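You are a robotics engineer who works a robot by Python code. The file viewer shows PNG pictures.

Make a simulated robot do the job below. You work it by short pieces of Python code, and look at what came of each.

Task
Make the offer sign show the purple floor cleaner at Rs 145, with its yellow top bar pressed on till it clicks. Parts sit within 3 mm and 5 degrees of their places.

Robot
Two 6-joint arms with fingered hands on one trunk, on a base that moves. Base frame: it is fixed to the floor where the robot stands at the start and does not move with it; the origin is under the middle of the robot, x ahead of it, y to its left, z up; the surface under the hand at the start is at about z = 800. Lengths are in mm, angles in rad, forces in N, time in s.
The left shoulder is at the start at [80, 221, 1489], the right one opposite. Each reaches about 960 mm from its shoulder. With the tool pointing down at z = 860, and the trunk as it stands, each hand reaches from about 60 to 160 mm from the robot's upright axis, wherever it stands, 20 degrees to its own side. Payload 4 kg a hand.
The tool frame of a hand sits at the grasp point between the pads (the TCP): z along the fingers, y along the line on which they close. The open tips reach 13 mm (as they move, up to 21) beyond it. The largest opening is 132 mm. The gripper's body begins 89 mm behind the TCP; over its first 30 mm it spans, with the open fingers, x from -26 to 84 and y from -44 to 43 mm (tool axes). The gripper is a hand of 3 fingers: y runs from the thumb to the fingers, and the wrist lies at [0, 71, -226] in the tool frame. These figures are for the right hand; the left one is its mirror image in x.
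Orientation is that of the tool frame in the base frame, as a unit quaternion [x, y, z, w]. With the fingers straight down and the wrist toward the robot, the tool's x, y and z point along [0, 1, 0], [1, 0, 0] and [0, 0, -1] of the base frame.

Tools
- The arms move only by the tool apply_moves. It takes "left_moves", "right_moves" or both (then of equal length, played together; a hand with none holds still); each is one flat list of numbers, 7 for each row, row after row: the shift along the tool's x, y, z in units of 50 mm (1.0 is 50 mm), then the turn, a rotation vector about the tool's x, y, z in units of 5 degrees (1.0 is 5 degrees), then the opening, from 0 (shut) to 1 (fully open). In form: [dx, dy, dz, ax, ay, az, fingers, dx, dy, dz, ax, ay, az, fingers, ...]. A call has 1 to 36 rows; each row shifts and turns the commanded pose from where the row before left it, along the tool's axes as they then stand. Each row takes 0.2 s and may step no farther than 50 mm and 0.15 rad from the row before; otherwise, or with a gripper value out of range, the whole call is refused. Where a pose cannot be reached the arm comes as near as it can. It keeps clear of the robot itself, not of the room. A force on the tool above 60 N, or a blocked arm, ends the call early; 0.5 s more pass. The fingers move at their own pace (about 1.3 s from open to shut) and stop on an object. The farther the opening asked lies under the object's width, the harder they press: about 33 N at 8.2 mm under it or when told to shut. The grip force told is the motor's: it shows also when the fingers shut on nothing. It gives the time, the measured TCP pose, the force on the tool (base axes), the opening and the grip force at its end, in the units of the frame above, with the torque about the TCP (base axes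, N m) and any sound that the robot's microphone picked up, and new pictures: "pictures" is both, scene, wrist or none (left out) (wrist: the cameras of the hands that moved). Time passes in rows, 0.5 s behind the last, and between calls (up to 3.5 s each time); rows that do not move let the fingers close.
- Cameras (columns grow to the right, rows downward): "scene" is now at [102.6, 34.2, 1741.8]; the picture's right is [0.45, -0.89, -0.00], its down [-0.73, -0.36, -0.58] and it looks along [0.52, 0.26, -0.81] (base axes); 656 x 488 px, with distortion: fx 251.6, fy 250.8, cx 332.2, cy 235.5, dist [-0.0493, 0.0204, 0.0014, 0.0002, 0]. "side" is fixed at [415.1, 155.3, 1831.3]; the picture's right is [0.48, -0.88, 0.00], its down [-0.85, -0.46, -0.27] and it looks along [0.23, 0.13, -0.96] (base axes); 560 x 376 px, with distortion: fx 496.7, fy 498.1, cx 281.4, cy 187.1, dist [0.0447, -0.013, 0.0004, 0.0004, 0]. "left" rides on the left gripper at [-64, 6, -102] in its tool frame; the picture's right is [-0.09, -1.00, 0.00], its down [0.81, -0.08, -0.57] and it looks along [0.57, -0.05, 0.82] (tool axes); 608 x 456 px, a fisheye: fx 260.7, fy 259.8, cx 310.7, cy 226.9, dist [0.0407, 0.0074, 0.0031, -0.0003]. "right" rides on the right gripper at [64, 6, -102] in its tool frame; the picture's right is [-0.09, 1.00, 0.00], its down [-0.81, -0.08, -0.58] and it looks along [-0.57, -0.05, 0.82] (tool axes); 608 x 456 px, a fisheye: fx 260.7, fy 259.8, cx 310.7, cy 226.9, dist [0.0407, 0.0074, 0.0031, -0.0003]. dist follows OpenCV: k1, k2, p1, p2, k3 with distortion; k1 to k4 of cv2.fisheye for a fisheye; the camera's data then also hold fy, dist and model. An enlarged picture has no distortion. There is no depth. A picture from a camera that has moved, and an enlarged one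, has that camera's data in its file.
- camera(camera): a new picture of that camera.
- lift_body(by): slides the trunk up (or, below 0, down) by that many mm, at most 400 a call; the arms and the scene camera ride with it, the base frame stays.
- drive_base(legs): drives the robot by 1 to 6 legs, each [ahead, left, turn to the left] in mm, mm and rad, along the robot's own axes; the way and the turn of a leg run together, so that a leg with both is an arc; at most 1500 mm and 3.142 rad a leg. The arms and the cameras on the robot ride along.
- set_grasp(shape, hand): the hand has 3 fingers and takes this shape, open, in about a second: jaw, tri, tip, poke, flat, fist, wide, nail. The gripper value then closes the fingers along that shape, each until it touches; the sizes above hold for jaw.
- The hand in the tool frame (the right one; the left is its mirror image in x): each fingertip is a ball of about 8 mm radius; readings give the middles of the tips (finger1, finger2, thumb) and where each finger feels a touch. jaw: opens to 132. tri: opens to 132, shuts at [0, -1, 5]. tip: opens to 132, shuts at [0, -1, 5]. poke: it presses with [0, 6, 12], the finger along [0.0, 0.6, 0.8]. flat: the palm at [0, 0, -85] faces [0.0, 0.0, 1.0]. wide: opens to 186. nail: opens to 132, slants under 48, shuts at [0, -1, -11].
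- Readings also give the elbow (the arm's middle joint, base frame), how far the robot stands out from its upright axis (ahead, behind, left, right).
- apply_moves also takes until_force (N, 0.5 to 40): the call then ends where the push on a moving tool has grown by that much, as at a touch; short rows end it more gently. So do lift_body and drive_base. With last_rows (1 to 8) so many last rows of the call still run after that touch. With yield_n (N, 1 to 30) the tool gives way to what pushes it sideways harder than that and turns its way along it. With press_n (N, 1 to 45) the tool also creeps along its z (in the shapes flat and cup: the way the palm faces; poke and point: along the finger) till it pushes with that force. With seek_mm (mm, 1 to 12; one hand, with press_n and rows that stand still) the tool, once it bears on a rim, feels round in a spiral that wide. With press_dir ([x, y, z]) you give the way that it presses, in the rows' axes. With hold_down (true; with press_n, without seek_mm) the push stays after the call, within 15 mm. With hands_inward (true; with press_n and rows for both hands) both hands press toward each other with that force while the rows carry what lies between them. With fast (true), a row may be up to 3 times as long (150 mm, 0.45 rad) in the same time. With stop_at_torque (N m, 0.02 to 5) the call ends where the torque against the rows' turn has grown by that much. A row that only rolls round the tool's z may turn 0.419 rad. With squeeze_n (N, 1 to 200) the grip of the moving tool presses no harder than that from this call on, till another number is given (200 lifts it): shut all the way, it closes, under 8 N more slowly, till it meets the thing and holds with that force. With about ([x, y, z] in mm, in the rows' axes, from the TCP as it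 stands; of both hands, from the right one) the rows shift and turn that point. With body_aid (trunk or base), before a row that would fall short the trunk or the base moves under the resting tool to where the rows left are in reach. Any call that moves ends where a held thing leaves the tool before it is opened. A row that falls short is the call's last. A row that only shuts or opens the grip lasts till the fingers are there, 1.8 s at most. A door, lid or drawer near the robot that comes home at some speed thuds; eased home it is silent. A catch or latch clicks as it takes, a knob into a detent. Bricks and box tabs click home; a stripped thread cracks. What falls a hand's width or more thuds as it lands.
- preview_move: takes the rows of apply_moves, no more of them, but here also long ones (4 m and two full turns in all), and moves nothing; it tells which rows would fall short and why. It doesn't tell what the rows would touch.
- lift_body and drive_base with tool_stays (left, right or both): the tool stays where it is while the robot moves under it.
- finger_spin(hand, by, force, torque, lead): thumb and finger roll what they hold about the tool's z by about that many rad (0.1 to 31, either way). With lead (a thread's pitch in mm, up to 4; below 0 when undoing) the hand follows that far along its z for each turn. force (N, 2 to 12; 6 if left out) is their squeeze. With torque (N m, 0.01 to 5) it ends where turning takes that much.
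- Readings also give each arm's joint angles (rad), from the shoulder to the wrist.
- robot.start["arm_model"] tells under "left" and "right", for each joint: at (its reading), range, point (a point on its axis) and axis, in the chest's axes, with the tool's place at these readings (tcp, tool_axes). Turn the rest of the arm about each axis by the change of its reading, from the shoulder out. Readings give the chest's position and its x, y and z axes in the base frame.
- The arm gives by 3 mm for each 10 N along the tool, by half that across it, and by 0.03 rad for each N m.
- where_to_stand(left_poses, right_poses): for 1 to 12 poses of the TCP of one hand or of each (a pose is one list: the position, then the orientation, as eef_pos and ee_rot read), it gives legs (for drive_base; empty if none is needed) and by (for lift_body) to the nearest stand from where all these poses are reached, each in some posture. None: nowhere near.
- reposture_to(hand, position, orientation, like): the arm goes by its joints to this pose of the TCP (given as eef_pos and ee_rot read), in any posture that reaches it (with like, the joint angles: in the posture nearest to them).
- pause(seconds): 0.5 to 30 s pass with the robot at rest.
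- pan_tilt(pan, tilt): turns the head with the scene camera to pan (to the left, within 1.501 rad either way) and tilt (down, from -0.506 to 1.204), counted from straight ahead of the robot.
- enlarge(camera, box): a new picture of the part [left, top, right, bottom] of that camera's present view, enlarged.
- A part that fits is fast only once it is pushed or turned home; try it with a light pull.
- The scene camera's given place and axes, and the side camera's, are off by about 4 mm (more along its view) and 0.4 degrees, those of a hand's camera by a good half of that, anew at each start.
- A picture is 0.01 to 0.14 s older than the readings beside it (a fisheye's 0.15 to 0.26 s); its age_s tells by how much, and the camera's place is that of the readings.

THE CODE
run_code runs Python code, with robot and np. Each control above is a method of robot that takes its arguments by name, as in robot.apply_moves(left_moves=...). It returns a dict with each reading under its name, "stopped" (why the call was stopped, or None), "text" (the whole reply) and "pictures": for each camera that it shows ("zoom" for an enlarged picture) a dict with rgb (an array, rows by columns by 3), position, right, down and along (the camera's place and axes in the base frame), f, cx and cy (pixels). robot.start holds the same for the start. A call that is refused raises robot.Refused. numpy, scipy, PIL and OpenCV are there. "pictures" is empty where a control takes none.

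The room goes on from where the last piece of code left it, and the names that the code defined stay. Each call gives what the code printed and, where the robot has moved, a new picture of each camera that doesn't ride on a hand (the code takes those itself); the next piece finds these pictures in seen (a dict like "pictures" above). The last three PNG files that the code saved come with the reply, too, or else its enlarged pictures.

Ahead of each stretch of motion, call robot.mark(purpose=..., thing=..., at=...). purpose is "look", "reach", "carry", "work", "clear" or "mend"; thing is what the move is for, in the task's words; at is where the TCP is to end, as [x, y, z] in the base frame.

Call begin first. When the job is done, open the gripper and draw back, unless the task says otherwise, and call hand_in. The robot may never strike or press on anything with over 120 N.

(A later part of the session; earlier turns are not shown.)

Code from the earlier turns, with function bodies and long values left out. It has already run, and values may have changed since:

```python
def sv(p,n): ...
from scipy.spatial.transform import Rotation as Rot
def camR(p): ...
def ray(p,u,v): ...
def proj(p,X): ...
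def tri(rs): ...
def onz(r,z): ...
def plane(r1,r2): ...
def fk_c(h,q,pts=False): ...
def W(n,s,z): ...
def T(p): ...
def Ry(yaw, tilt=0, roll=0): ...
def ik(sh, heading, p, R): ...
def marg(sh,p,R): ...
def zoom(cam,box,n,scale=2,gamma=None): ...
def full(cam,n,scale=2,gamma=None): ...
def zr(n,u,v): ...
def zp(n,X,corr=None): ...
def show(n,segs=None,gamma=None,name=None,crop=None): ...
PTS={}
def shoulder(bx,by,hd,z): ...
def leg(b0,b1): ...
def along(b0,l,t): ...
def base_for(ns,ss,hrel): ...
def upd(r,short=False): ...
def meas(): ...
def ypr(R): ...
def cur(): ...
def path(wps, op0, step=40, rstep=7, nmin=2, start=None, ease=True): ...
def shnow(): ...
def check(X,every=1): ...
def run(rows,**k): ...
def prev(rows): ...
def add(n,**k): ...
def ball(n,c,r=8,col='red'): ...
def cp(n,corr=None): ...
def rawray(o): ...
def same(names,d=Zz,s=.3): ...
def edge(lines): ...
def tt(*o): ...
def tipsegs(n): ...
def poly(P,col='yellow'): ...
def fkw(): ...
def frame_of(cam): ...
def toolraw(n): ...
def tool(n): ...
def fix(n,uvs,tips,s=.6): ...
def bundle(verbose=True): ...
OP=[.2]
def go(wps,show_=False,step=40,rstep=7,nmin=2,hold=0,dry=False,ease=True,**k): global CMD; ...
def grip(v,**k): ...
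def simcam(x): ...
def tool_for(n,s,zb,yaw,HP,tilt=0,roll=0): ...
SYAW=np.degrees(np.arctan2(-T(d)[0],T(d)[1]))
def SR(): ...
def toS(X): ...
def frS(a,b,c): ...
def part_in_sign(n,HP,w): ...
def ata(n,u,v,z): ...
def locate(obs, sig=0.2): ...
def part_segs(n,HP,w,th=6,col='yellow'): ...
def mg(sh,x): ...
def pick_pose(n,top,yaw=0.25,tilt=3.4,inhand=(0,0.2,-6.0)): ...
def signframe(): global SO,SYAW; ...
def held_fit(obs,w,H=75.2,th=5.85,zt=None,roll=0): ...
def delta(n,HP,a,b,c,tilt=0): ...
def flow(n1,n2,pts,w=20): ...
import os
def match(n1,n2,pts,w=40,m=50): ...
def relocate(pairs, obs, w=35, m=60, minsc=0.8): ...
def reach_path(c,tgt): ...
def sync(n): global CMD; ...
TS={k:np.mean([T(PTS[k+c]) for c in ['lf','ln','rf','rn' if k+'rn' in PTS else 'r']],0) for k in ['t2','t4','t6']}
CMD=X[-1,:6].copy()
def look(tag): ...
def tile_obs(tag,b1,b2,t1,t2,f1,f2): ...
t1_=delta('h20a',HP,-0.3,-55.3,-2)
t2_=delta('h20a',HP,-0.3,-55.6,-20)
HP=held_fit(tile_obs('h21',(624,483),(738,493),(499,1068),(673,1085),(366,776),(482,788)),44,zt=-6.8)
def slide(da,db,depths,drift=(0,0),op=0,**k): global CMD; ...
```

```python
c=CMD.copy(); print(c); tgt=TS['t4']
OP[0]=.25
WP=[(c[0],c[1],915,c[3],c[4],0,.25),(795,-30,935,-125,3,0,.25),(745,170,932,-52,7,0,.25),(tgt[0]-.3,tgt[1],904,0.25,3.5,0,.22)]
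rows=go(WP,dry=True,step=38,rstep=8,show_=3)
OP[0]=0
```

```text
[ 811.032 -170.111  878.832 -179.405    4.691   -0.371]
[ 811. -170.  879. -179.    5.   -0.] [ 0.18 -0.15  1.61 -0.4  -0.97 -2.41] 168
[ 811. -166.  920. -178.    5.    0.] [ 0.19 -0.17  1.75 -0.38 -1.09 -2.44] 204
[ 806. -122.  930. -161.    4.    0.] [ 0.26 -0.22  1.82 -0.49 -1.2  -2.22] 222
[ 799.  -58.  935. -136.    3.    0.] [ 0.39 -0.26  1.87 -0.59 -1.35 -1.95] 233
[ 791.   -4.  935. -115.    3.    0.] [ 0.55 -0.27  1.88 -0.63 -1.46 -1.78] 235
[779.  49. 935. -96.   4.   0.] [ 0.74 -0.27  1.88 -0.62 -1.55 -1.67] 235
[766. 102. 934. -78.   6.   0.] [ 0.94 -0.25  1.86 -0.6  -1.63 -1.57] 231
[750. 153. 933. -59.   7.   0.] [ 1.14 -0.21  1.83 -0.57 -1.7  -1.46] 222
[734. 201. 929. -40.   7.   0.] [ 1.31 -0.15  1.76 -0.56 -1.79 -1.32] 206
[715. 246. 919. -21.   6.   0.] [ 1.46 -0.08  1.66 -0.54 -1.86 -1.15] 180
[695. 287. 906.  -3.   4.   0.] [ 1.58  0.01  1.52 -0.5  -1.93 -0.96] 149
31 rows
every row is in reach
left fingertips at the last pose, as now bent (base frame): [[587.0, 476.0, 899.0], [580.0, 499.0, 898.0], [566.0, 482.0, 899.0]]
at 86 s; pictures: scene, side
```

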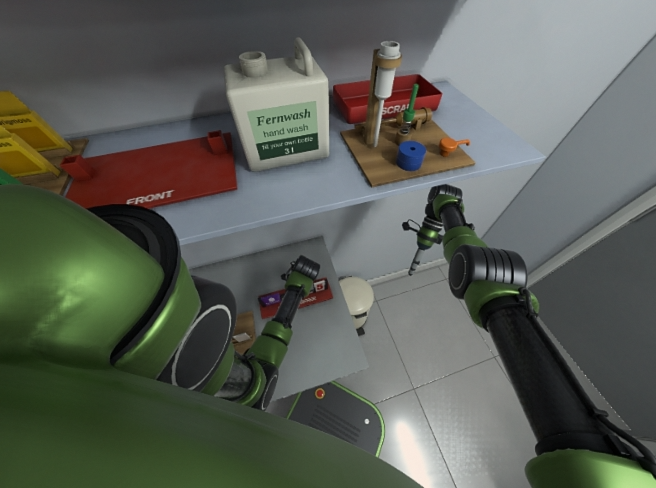

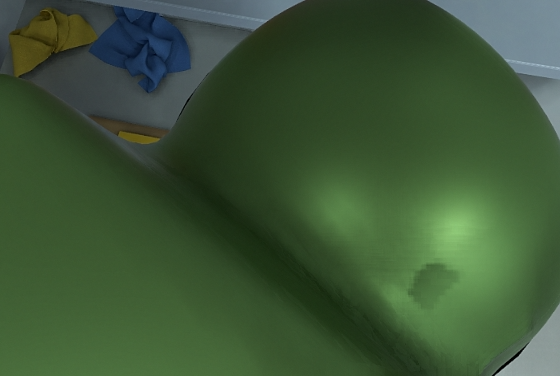

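```python
WP[-1]=(tgt[0]-.3,tgt[1],906,0.25,3.5,0,.22)
robot.mark(purpose='clear',thing='digit 4 tile',at=W(c[0],c[1],915).tolist())
r=grip(.25)
r=go(WP[:1],step=20,ease=False)
robot.mark(purpose='reach',thing='digit 1 tile',at=W(*(TS['t4']-[0,0,6])).tolist())
r=go(WP[1:],step=38,rstep=8,hold=2)
zoom('left',[235,130,395,290],'h23',2,gamma=.8)
zoom('scene',[250,265,350,335],'s8',1.5,gamma=0.7)
```

```text
stopped: None | t 87.7 | TCP nsz [ 811.5 -168.1  879.4] | F nsz [-0.3  0.8 -0.3] tq [ 0.03 -0.01  0.02] | gap 34.7 grip 0.0
  axes nsz x [ 0.01  -1.    -0.006] y [-0.996 -0.011  0.083] z [-0.084  0.005 -0.996] q [0.18, -0.143, 0.0, 1.606, -0.403, -0.97, -2.41] chest [299.0, -14.4, 1562.4]
   left_mean force [-0.03, 0.34, 0.74]
   right_mean force [0.2, -0.08, 0.2]
   left joints allow a turn about the tool's z of [0.349, -1.92]
stopped: None | t 88.7 | TCP nsz [ 810.2 -170.5  915.5] | F nsz [-0.2  0.8  0.1] tq [0.   0.01 0.04] | gap 35.1 grip 0.1
  axes nsz x [ 0.011 -1.     0.001] y [-0.996 -0.01   0.086] z [-0.086 -0.002 -0.996] q [0.183, -0.159, 0.0, 1.728, -0.37, -1.066, -2.459] chest [299.2, -14.4, 1562.4]
   left joints allow a turn about the tool's z of [0.349, -1.571]
  cmd [ 811.  -170.1  915.  -179.4    4.7    0. ] read [ 810.2 -170.5  915.5 -179.4    4.9    0.1]
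stopped: None | t 93.9 | TCP nsz [691.7 292.8 905.5] | F nsz [0.3 0.4 0.3] tq [ 0.02 -0.04  0.01] | gap 30.4 grip 0.1
  axes nsz x [-0.006  1.    -0.002] y [0.998 0.006 0.061] z [ 0.061 -0.002 -0.998] q [1.602, 0.024, 0.0, 1.504, -0.492, -1.943, -0.923] chest [299.5, -14.0, 1562.6]
   left_mean force [-0.09, 0.02, 0.25]
   right_mean force [-0.02, 0.02, 0.03]
   left joints allow a turn about the tool's z of [1.92, -0.175]
  cmd [691.9 293.  906.    0.2   3.5   0. ] read [691.7 292.8 905.5   0.4   3.5  -0.1]
at 94 s; pictures: scene, side, h23.png, s8.png
```

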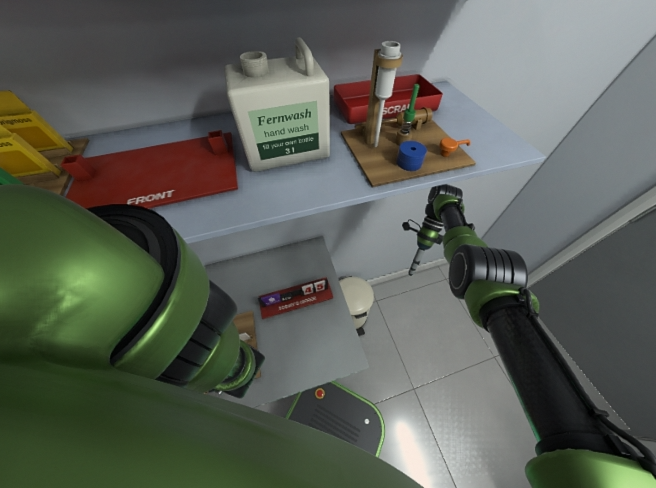

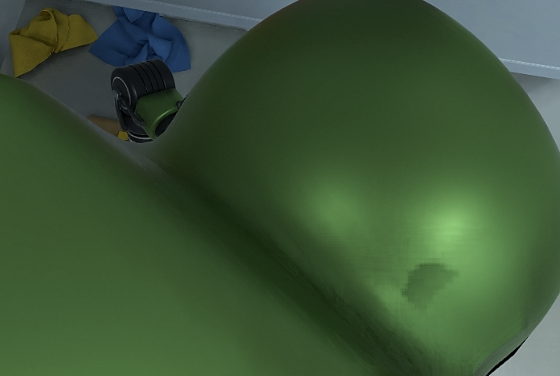

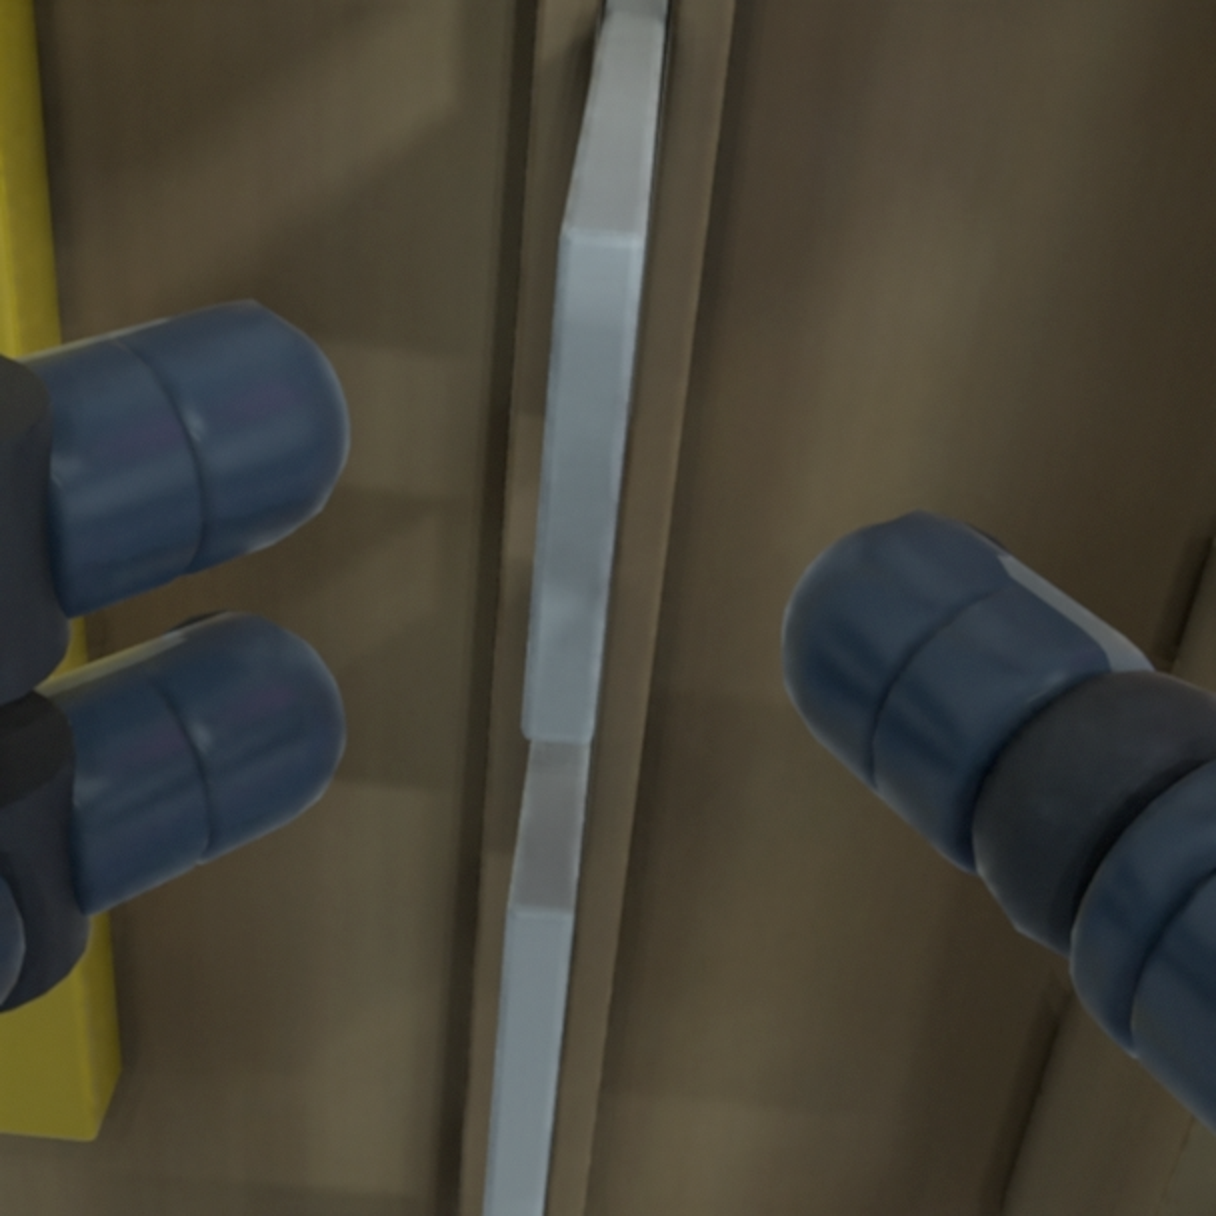

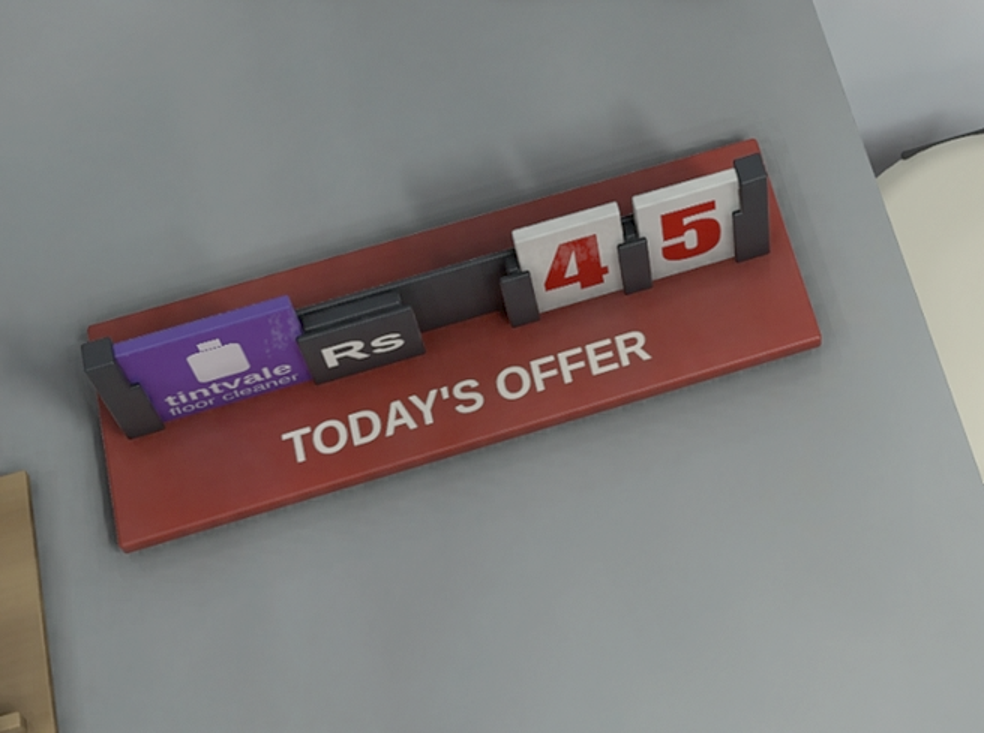

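```python
locate([('h23',563,228,'t4rf'),('h23',646,233,'t4r'),('h23',522,738,'t4lf'),('h23',590,743,'t4ln'),('h23',96,1140,'bar_ln')])
sync('h23')
g=pick_pose('h23',TS['t4'],tilt=3.5,inhand=(0,0.2,-5.6)); print(g-CMD)
r=go([tuple(g)+(.19,)],step=12)
r=grip(0,squeeze_n=15)
HP0=(np.array([0,.6,-6.5]),Rot.from_rotvec(np.radians([3.3,-.1,0])).as_matrix(),75.2)
c=CMD.copy(); tg=tool_for(*T(frS(-.2,-3.5,9)),-180+SYAW,HP0)
WP=[(c[0],c[1],900,c[3],3.8,0,0),(c[0]+14,c[1]-2,945,-10,8,0,0),(735,230,972,-42,7,0,0),(790,35,975,-122,4,0,0),tuple(tg)+(0,)]
rows=go(WP,dry=True,step=36,rstep=7.5,show_=2)
```

```text
locate shift [ 0.57  1.4  -1.02] [-0.07 -0.03 -0.23] res [0.29, 0.38, 0.51, 0.55, 0.81]
tool [692.09 292.61 904.84] [ 0.21  3.62 -0.15] cmd [691.95 292.99 906.     0.25   3.5    0.  ]
[  0.304   0.383 -27.145   0.045  -0.115   0.148]
stopped: None | t 95.0 | TCP nsz [691.9 293.6 880.8] | F nsz [ 0.2 -0.7  0.9] tq [-0.02 -0.02  0.02] | gap 24.0 grip 0.1
  axes nsz x [-0.006  1.    -0.001] y [0.998 0.006 0.06 ] z [ 0.06  -0.    -0.998] q [1.6, 0.04, 0.0, 1.408, -0.478, -1.873, -0.881] chest [299.5, -13.9, 1562.6]
   left joints allow a turn about the tool's z of [2.094, -0.349]
  cmd [692.4 293.  877.7   0.2   3.5   0. ] read [691.9 293.6 880.8   0.3   3.4  -0. ]
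stopped: None | t 96.8 | TCP nsz [691.8 293.6 880.7] | F nsz [ 0.8 -0.1 -0.5] tq [-0.02 -0.04  0.  ] | gap 2.6 grip 15.3
  axes nsz x [-0.006  1.    -0.001] y [0.998 0.006 0.06 ] z [ 0.06  -0.    -0.998] q [1.6, 0.04, 0.0, 1.408, -0.478, -1.873, -0.881] chest [299.5, -13.9, 1562.6]
   left_mean force [0.07, -0.05, 0.04]
   left_touch [[-12.1, 3.7, 3.7], [11.0, 3.9, 5.7], [-0.1, -1.9, 3.8]]
   right_mean force [0.07, -0.04, 0.11]
   left joints allow a turn about the tool's z of [2.094, -0.349]
[692. 293. 878.   0.   4.   0.] [ 1.6   0.04  1.4  -0.48 -1.87 -0.89] 123
[696. 293. 921.  -2.   5.   0.] [ 1.61  0.01  1.57 -0.49 -1.95 -0.99] 160
[714. 284. 955. -17.   8.   0.] [ 1.56 -0.02  1.71 -0.53 -1.92 -1.23] 192
[726. 256. 968. -31.   7.   0.] [ 1.47 -0.07  1.8  -0.57 -1.88 -1.39] 215
[737. 224. 972. -45.   7.   0.] [ 1.36 -0.12  1.86 -0.59 -1.81 -1.51] 231
[748. 193. 973. -59.   6.   0.] [ 1.25 -0.17  1.91 -0.6  -1.74 -1.63] 243
[759. 160. 974. -73.   6.   0.] [ 1.14 -0.21  1.95 -0.6  -1.66 -1.73] 254
[769. 125. 974. -87.   5.   0.] [ 1.01 -0.25  1.98 -0.6  -1.59 -1.83] 262
[ 778.   90.  975. -101.    5.    0.] [ 0.89 -0.27  2.   -0.58 -1.52 -1.92] 269
[ 786.   54.  975. -115.    4.    0.] [ 0.77 -0.29  2.01 -0.56 -1.45 -2.02] 273
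[ 793.   18.  975. -128.    4.    0.] [ 0.66 -0.31  2.02 -0.53 -1.37 -2.13] 275
[ 799.  -18.  973. -142.    4.    0.] [ 0.55 -0.31  2.02 -0.48 -1.3  -2.25] 274
[ 804.  -55.  971. -156.    3.    0.] [ 0.46 -0.3   2.   -0.43 -1.23 -2.38] 269
[ 808.  -93.  967. -170.    3.    0.] [ 0.37 -0.27  1.97 -0.35 -1.16 -2.54] 262
[ 810. -118.  965. -179.    3.    0.] [ 0.32 -0.25  1.95 -0.29 -1.12 -2.65] 255
28 rows
every row is in reach
left fingertips at the last pose, as now bent (base frame): [[796.0, 136.0, 961.0], [803.0, 113.0, 961.0], [816.0, 130.0, 962.0]]
at 97 s; pictures: scene, side
```

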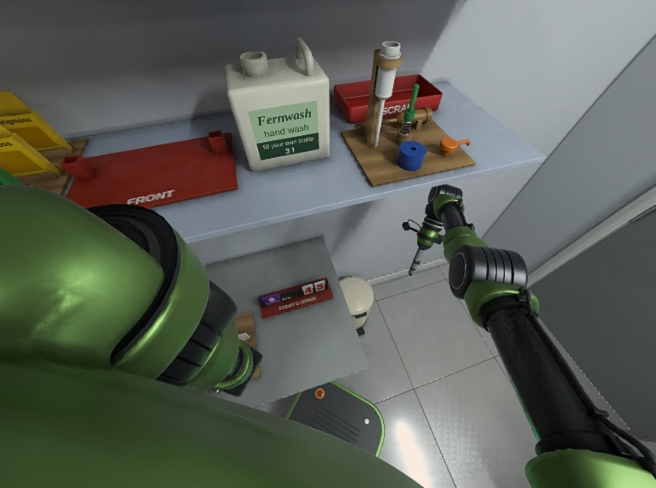

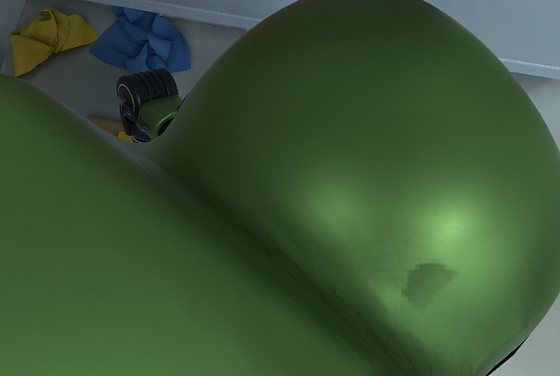

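```python
zoom('left',[235,130,395,290],'h24',1.5,gamma=.8)
print(T(toolraw('h24')[0]))
```

```text
[691.409 292.135 879.328]
at 97 s; pictures: h24.png
```

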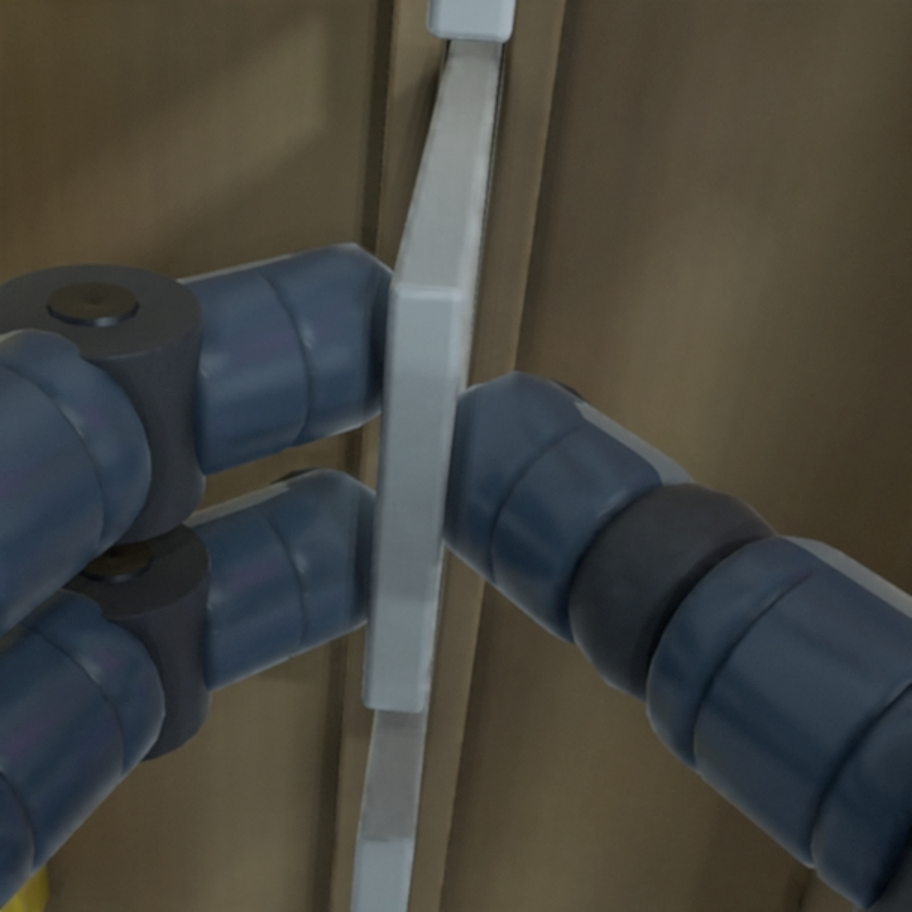

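```python
robot.mark(purpose='carry',thing='digit 1 tile',at=frS(0,-5.4,-6).tolist())
r=go(WP,step=36,rstep=7.5,hold=3)
look('h25')
```

```text
stopped: None | t 103.1 | TCP nsz [ 809.4 -116.8  966.2] | F nsz [ 0.4 -0.3  0.5] tq [ 0.04 -0.02 -0.03] | gap 1.5 grip 15.4
  axes nsz x [ 0.015 -1.     0.004] y [-0.998 -0.014  0.064] z [-0.064 -0.005 -0.998] q [0.328, -0.248, 0.0, 1.95, -0.283, -1.127, -2.649] chest [300.3, -15.1, 1563.0]
   left_mean force [-0.04, -0.36, -0.48]
   left_touch [[-12.4, 2.9, 4.7], [10.4, 3.4, 5.0], [0.2, -3.2, 4.6]]
   right_mean force [0.0, 0.22, -0.55]
   left joints allow a turn about the tool's z of [0.175, -1.396]
  cmd [ 810.1 -118.4  965.  -179.2    3.3    0.1] read [ 809.4 -116.8  966.2 -179.2    3.6    0.2]
at 103 s; pictures: scene, side, h25b.png, h25c.png, h25a.png
```

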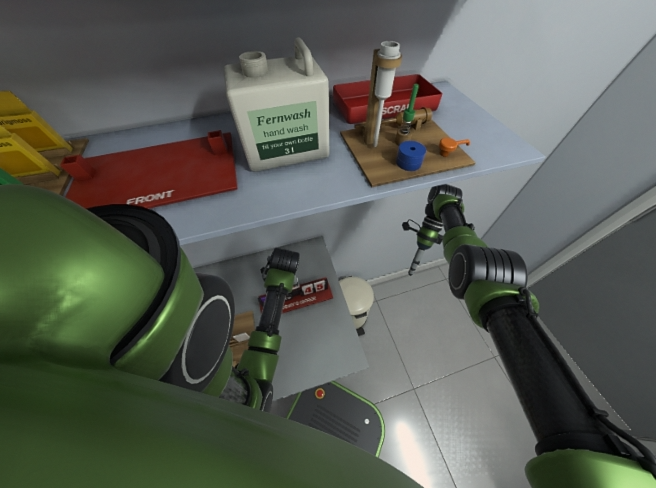

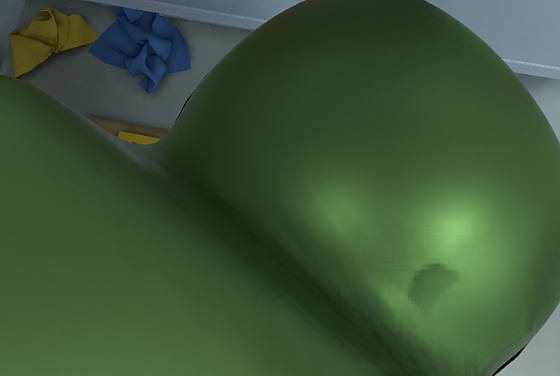

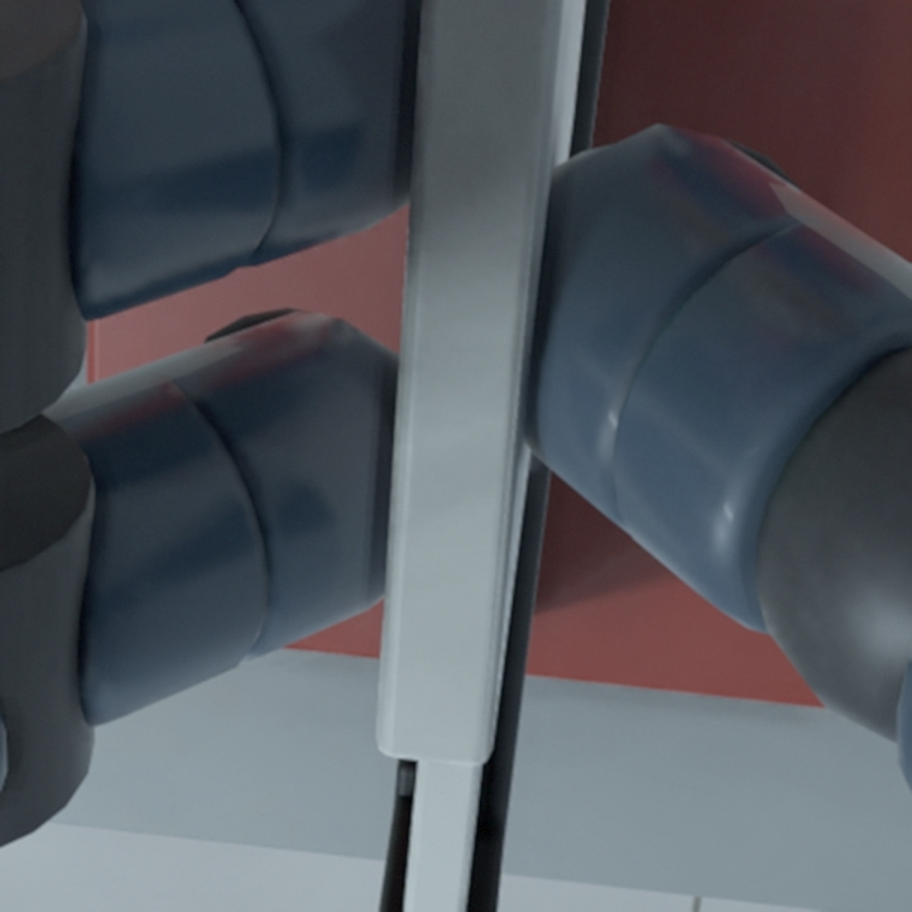

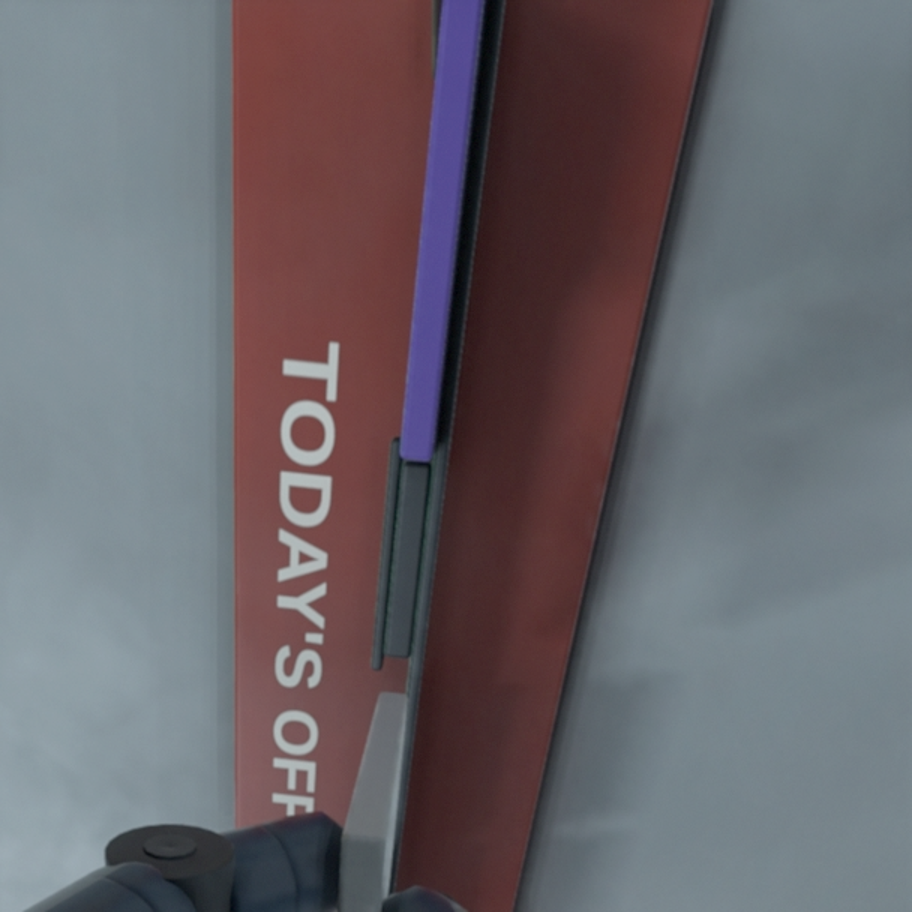

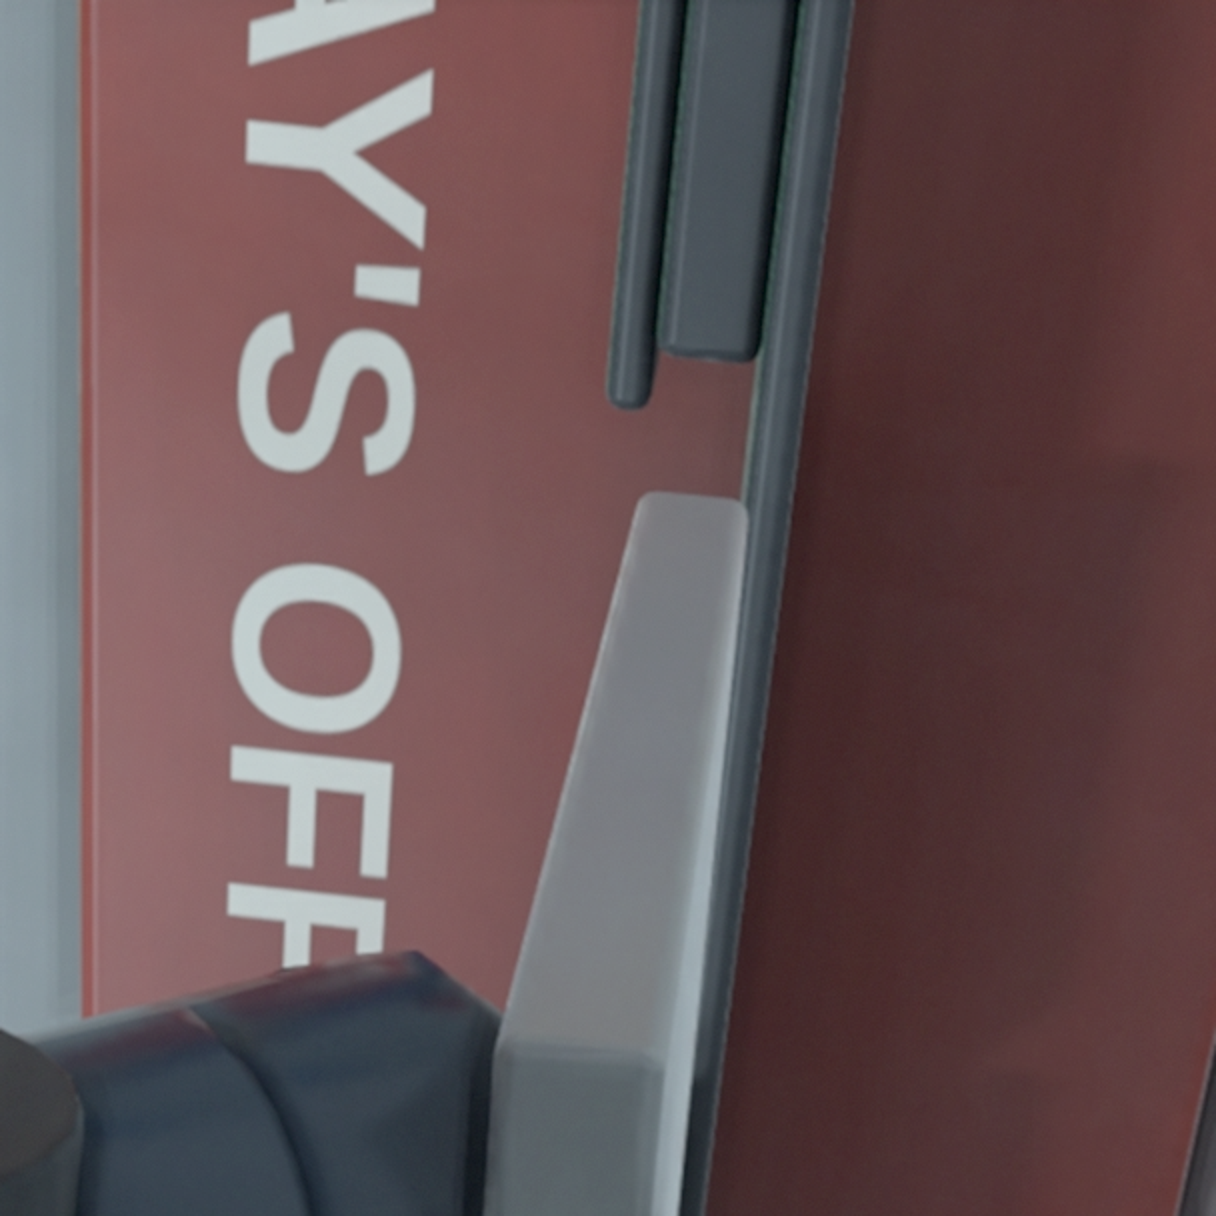

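```python
PTS['blk_f']=frS(-3.3,17.6,-26.3); PTS['blk_b']=frS(2.8,17.7,-26.3)
locate([('h25a',232,745,'F1bl'),('h25a',393,764,'F1tl'),('h25a',386,902,'F2tl'),('h25c',339,343,'Ttl'),('h25a',661,354,'blk_f'),('h25a',757,364,'blk_b')])
for k,uv in dict(Ytr=(422,250),Ytl=(434,69),Ybl=(247,121),apo=(418,307)).items(): PTS[k]=onz(zr('h25a',*uv),PTS['F1bl'][2])
HP=held_fit(tile_obs('h25',(638,490),(748,499),(496,1040),(666,1057),(377,754),(491,766)),44,zt=-5.8)
part_in_sign('h25a',HP,44); sync('h25a')
print('backplate top',[ata('h25a',*uv,-24) for uv in [(800,5),(855,5),(748,480),(795,480)]],ata('h25a',710,359,-26.3))
t1_=delta('h25a',HP,-0.3,-5.3,-2); t2_=delta('h25a',HP,-0.3,-5.7,-20); print(t1_-CMD,t2_-CMD)
r=go([tuple(t1_)+(0,),tuple(t2_)+(0,)],step=5,rstep=1.5,hold=4,until_force=3)
look('h26')
```

```text
locate shift [ 0.86  1.14 -1.36] [-0.06 -0.2   0.17] res [0.12, 0.22, 0.12, 0.13, 0.23, 0.25]
tool [ 809.67 -117.37  964.95] [-179.07    3.69    0.26] cmd [ 810.05 -118.37  964.99 -179.21    3.3     0.1 ]
top centre [ 0.3   0.69 -4.82] rot [ 4.57  0.48 -0.72] H,th [75.15  5.87] bottom centre [ 0.89 -5.3  70.09] cost 1.6
bot near [ 0.1  18.29  7.08]
bot far [  0.77 -25.7    7.63]
bot mid [ 0.43 -3.7   7.35]
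top mid [-0.73 -2.78 82.49]
backplate top [array([  3.04,  37.9 , -24.  ]), array([  6.22,  38.21, -24.  ]), array([  3.18,  11.04, -24.  ]), array([  6.13,  11.35, -24.  ])] [ -0.03  17.47 -26.3 ]
[ 0.393 -2.456 -9.339 -0.83   0.885 -0.706] [  0.398  -2.856 -27.339  -0.83    0.885  -0.706]
stopped: None | t 105.3 | TCP nsz [ 810.7 -120.3  937.4] | F nsz [-0.3 -0.2 -0.3] tq [-0.01 -0.03  0.01] | gap 1.5 grip 15.0
  axes nsz x [-0.001 -1.    -0.007] y [-0.997  0.001  0.075] z [-0.075  0.007 -0.997] q [0.318, -0.232, 0.0, 1.855, -0.293, -1.066, -2.635] chest [300.5, -15.2, 1563.0]
   left_mean force [-0.25, -0.04, -0.08]
   left_touch [[-12.5, 3.6, 5.1], [10.8, 3.3, 4.8], [0.1, -3.3, 4.2]]
   right_mean force [-0.16, 0.1, -0.16]
   left joints allow a turn about the tool's z of [0.175, -1.571]
  cmd [ 810.1 -120.2  937.6 -179.9    4.6   -0.4] read [ 810.7 -120.3  937.4  180.     4.3   -0.4]
at 105 s; pictures: scene, side, h26b.png, h26c.png, h26a.png
```

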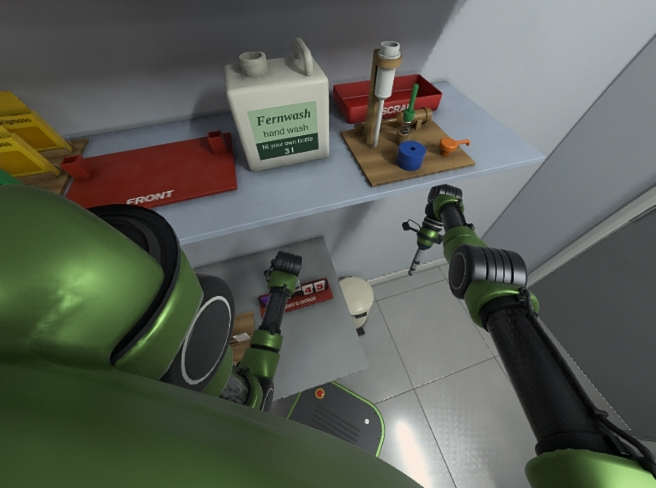

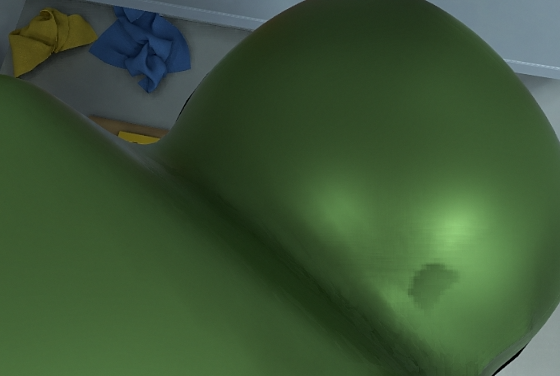

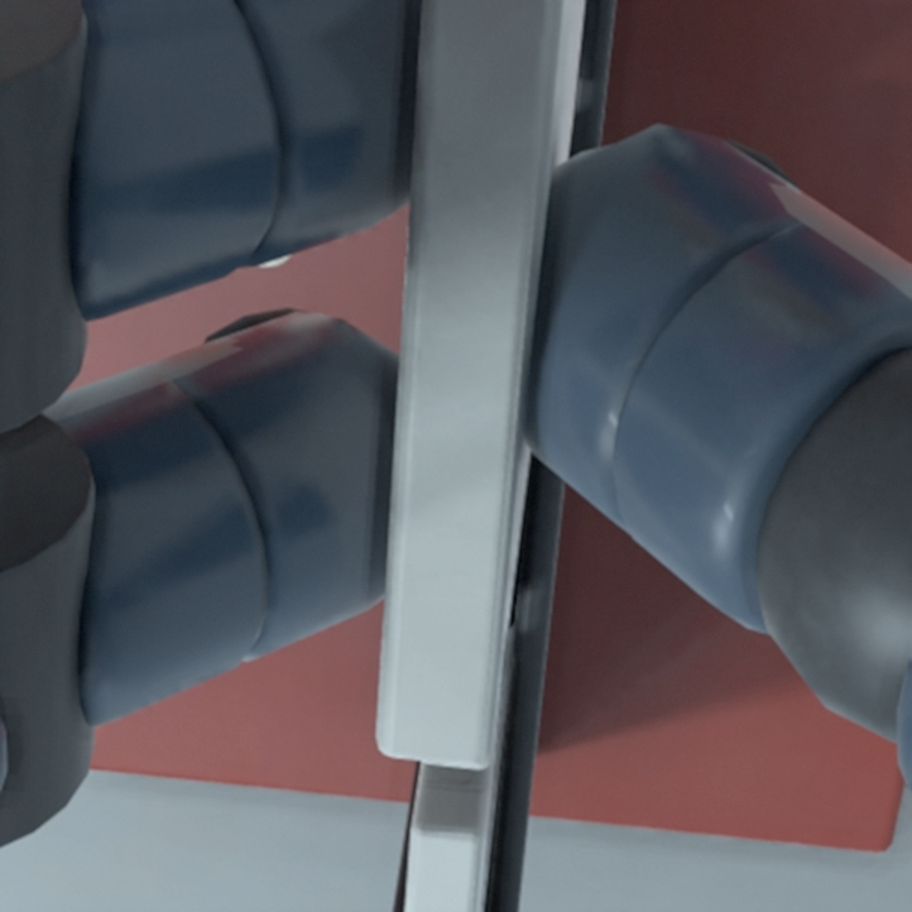

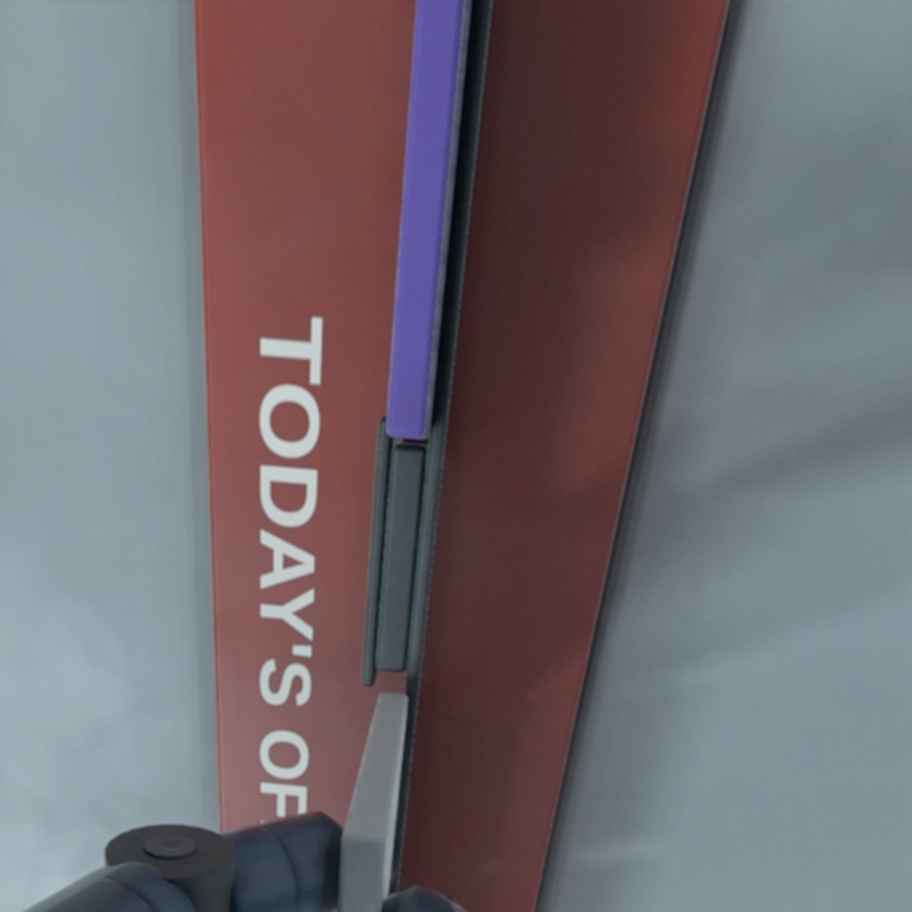

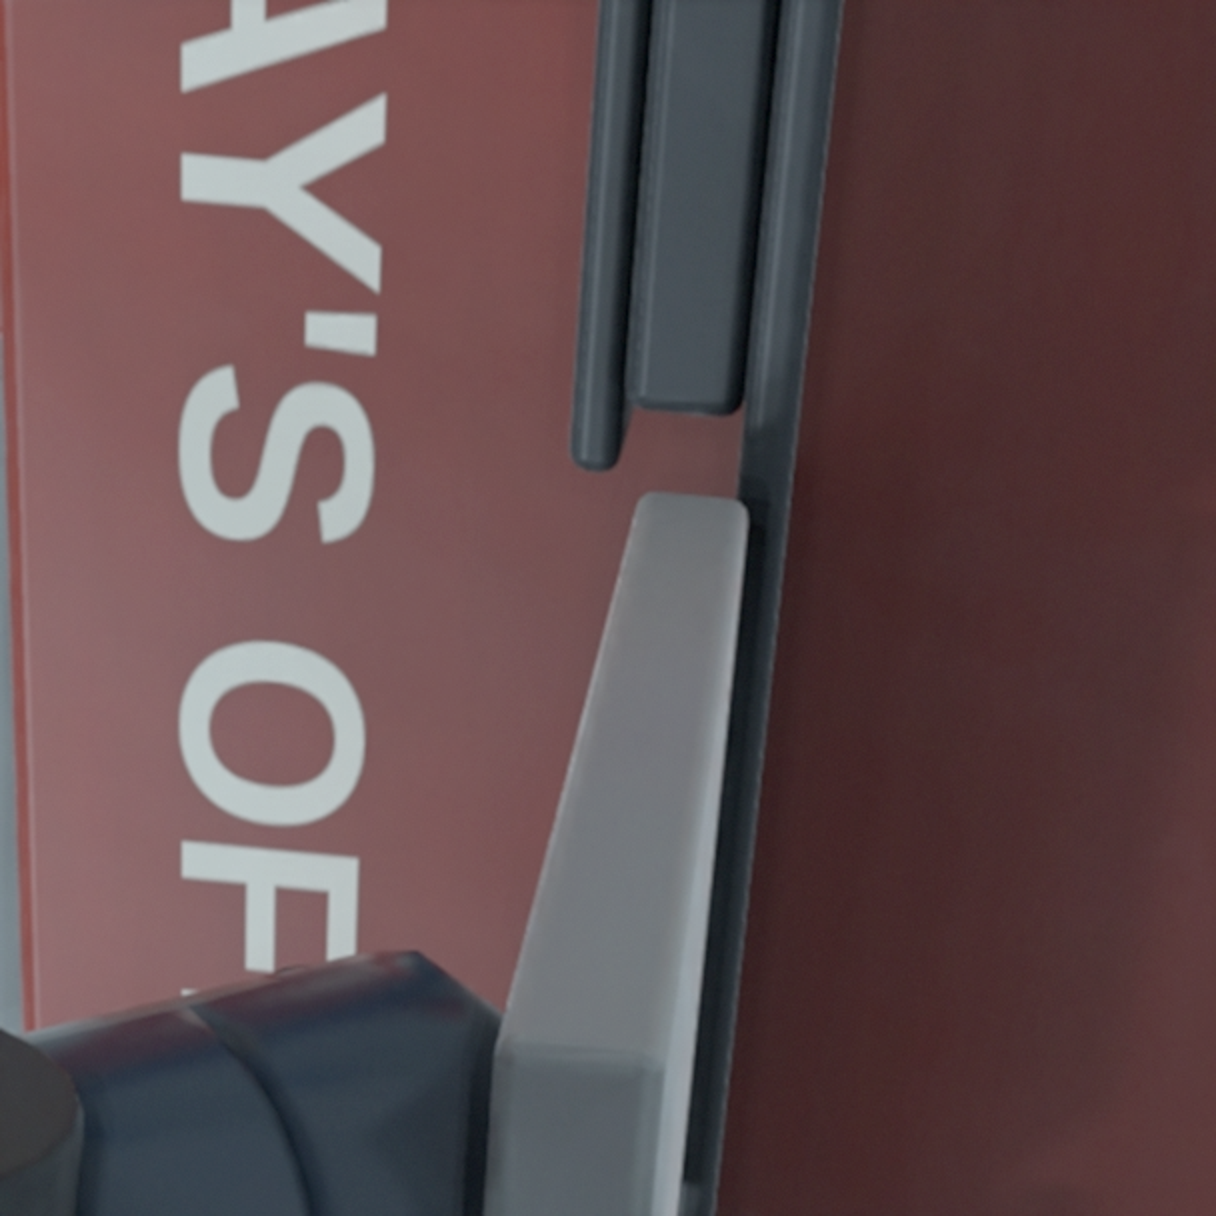

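```python
locate([('h26a',182,840,'F1bl'),('h26a',360,859,'F1tl'),('h26a',380,294,'Ytr'),('h26a',386,92,'Ytl'),('h26a',181,152,'Ybl'),('h26a',375,357,'apo'),('h26c',323,318,'Ttl'),('h26a',632,406,'blk_f'),('h26a',741,417,'blk_b'),('h26b',888,852,'base_br')])
part_in_sign('h26a',HP,44)
print('backplate top',[ata('h26a',*uv,-24) for uv in [(781,5),(844,5),(741,470),(796,470)]],ata('h26a',688,412,-26.3))
print('lip',[ata('h26a',*uv,-28) for uv in [(598,20),(650,20),(571,450),(622,450)]])
```

```text
locate shift [ 0.11  0.84 -0.15] [-0.13 -0.19  0.26] res [0.02, 0.08, 0.1, 0.12, 0.12, 0.05, 0.19, 0.26, 0.28, 0.16]
tool [ 810.8  -121.4   937.13] [-179.95    4.23   -0.32] cmd [ 810.07 -120.23  937.61 -179.9     4.58   -0.45]
bot near [  0.85  14.95 -20.52]
bot far [  0.82 -29.05 -20.42]
bot mid [  0.83  -7.05 -20.47]
top mid [ 0.39 -6.87 54.68]
backplate top [array([  2.98,  37.9 , -24.  ]), array([  6.14,  38.16, -24.  ]), array([  3.26,  15.24, -24.  ]), array([  6.24,  15.51, -24.  ])] [  0.03  17.46 -26.3 ]
lip [array([ -6.46,  35.98, -28.  ]), array([ -3.76,  36.2 , -28.  ]), array([ -6.34,  14.48, -28.  ]), array([ -3.5 ,  14.74, -28.  ])]
at 105 s; pictures: none, as the robot has not moved
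```

```python
sync('h26a')
R=Ry(*CMD[3:6]); d=SR()@np.array([-1.0,1.5,-1.5])
r=run([np.r_[R.T@d/50,0,0,0,0]]+[[0]*7]*3,until_force=3); CMD[:3]+=T(d)
look('h27'); os.remove('h27b.png'); os.remove('h27c.png')
L26=[('h26a',182,840,'F1bl'),('h26a',360,859,'F1tl'),('h26a',380,294,'Ytr'),('h26a',386,92,'Ytl'),('h26a',181,152,'Ybl'),('h26a',375,357,'apo'),('h26c',323,318,'Ttl'),('h26a',632,406,'blk_f'),('h26a',741,417,'blk_b')]
locate(relocate({'h26a':'h27a','h26c':'h27c'},L26,w=28))
print(match('h26a','h27a',[(645,500),(505,1045)],w=20,m=25))
part_in_sign('h27a',HP,44)
```

```text
stopped: None | t 106.3 | TCP nsz [ 810.3 -118.2  935.7] | F nsz [-0.1 -0.1  0. ] tq [ 0.01  0.01 -0.04] | gap 1.4 grip 14.6
  axes nsz x [-0.001 -1.    -0.007] y [-0.997  0.001  0.075] z [-0.075  0.007 -0.997] q [0.325, -0.237, 0.0, 1.855, -0.29, -1.059, -2.642] chest [300.5, -15.1, 1563.0]
   left_mean force [0.35, -0.16, -0.63]
   left_touch [[-11.9, 3.0, 5.3], [10.5, 3.0, 5.2], [-0.5, -3.4, 3.7]]
   right_mean force [-0.03, 0.23, -0.27]
   left joints allow a turn about the tool's z of [0.175, -1.571]
drop blk_b 0.78
locate shift [ 0.14  0.65 -2.78] [ 0.   -0.07  0.04] res [0.04, 0.11, 0.14, 0.09, 0.07, 0.09, 0.12, 0.28]
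tool [ 810.02 -118.99  935.13] [179.97   4.3   -0.38] cmd [ 809.78 -119.91  935.63 -179.95    4.23   -0.32]
[(-4, -4, 0.88), (3, -1, 0.99)]
bot near [  0.05  17.44 -22.5 ]
bot far [ -0.04 -26.56 -22.45]
bot mid [  0.01  -4.56 -22.47]
top mid [-0.35 -4.46 52.68]
at 106 s; pictures: scene, side, h27a.png
```

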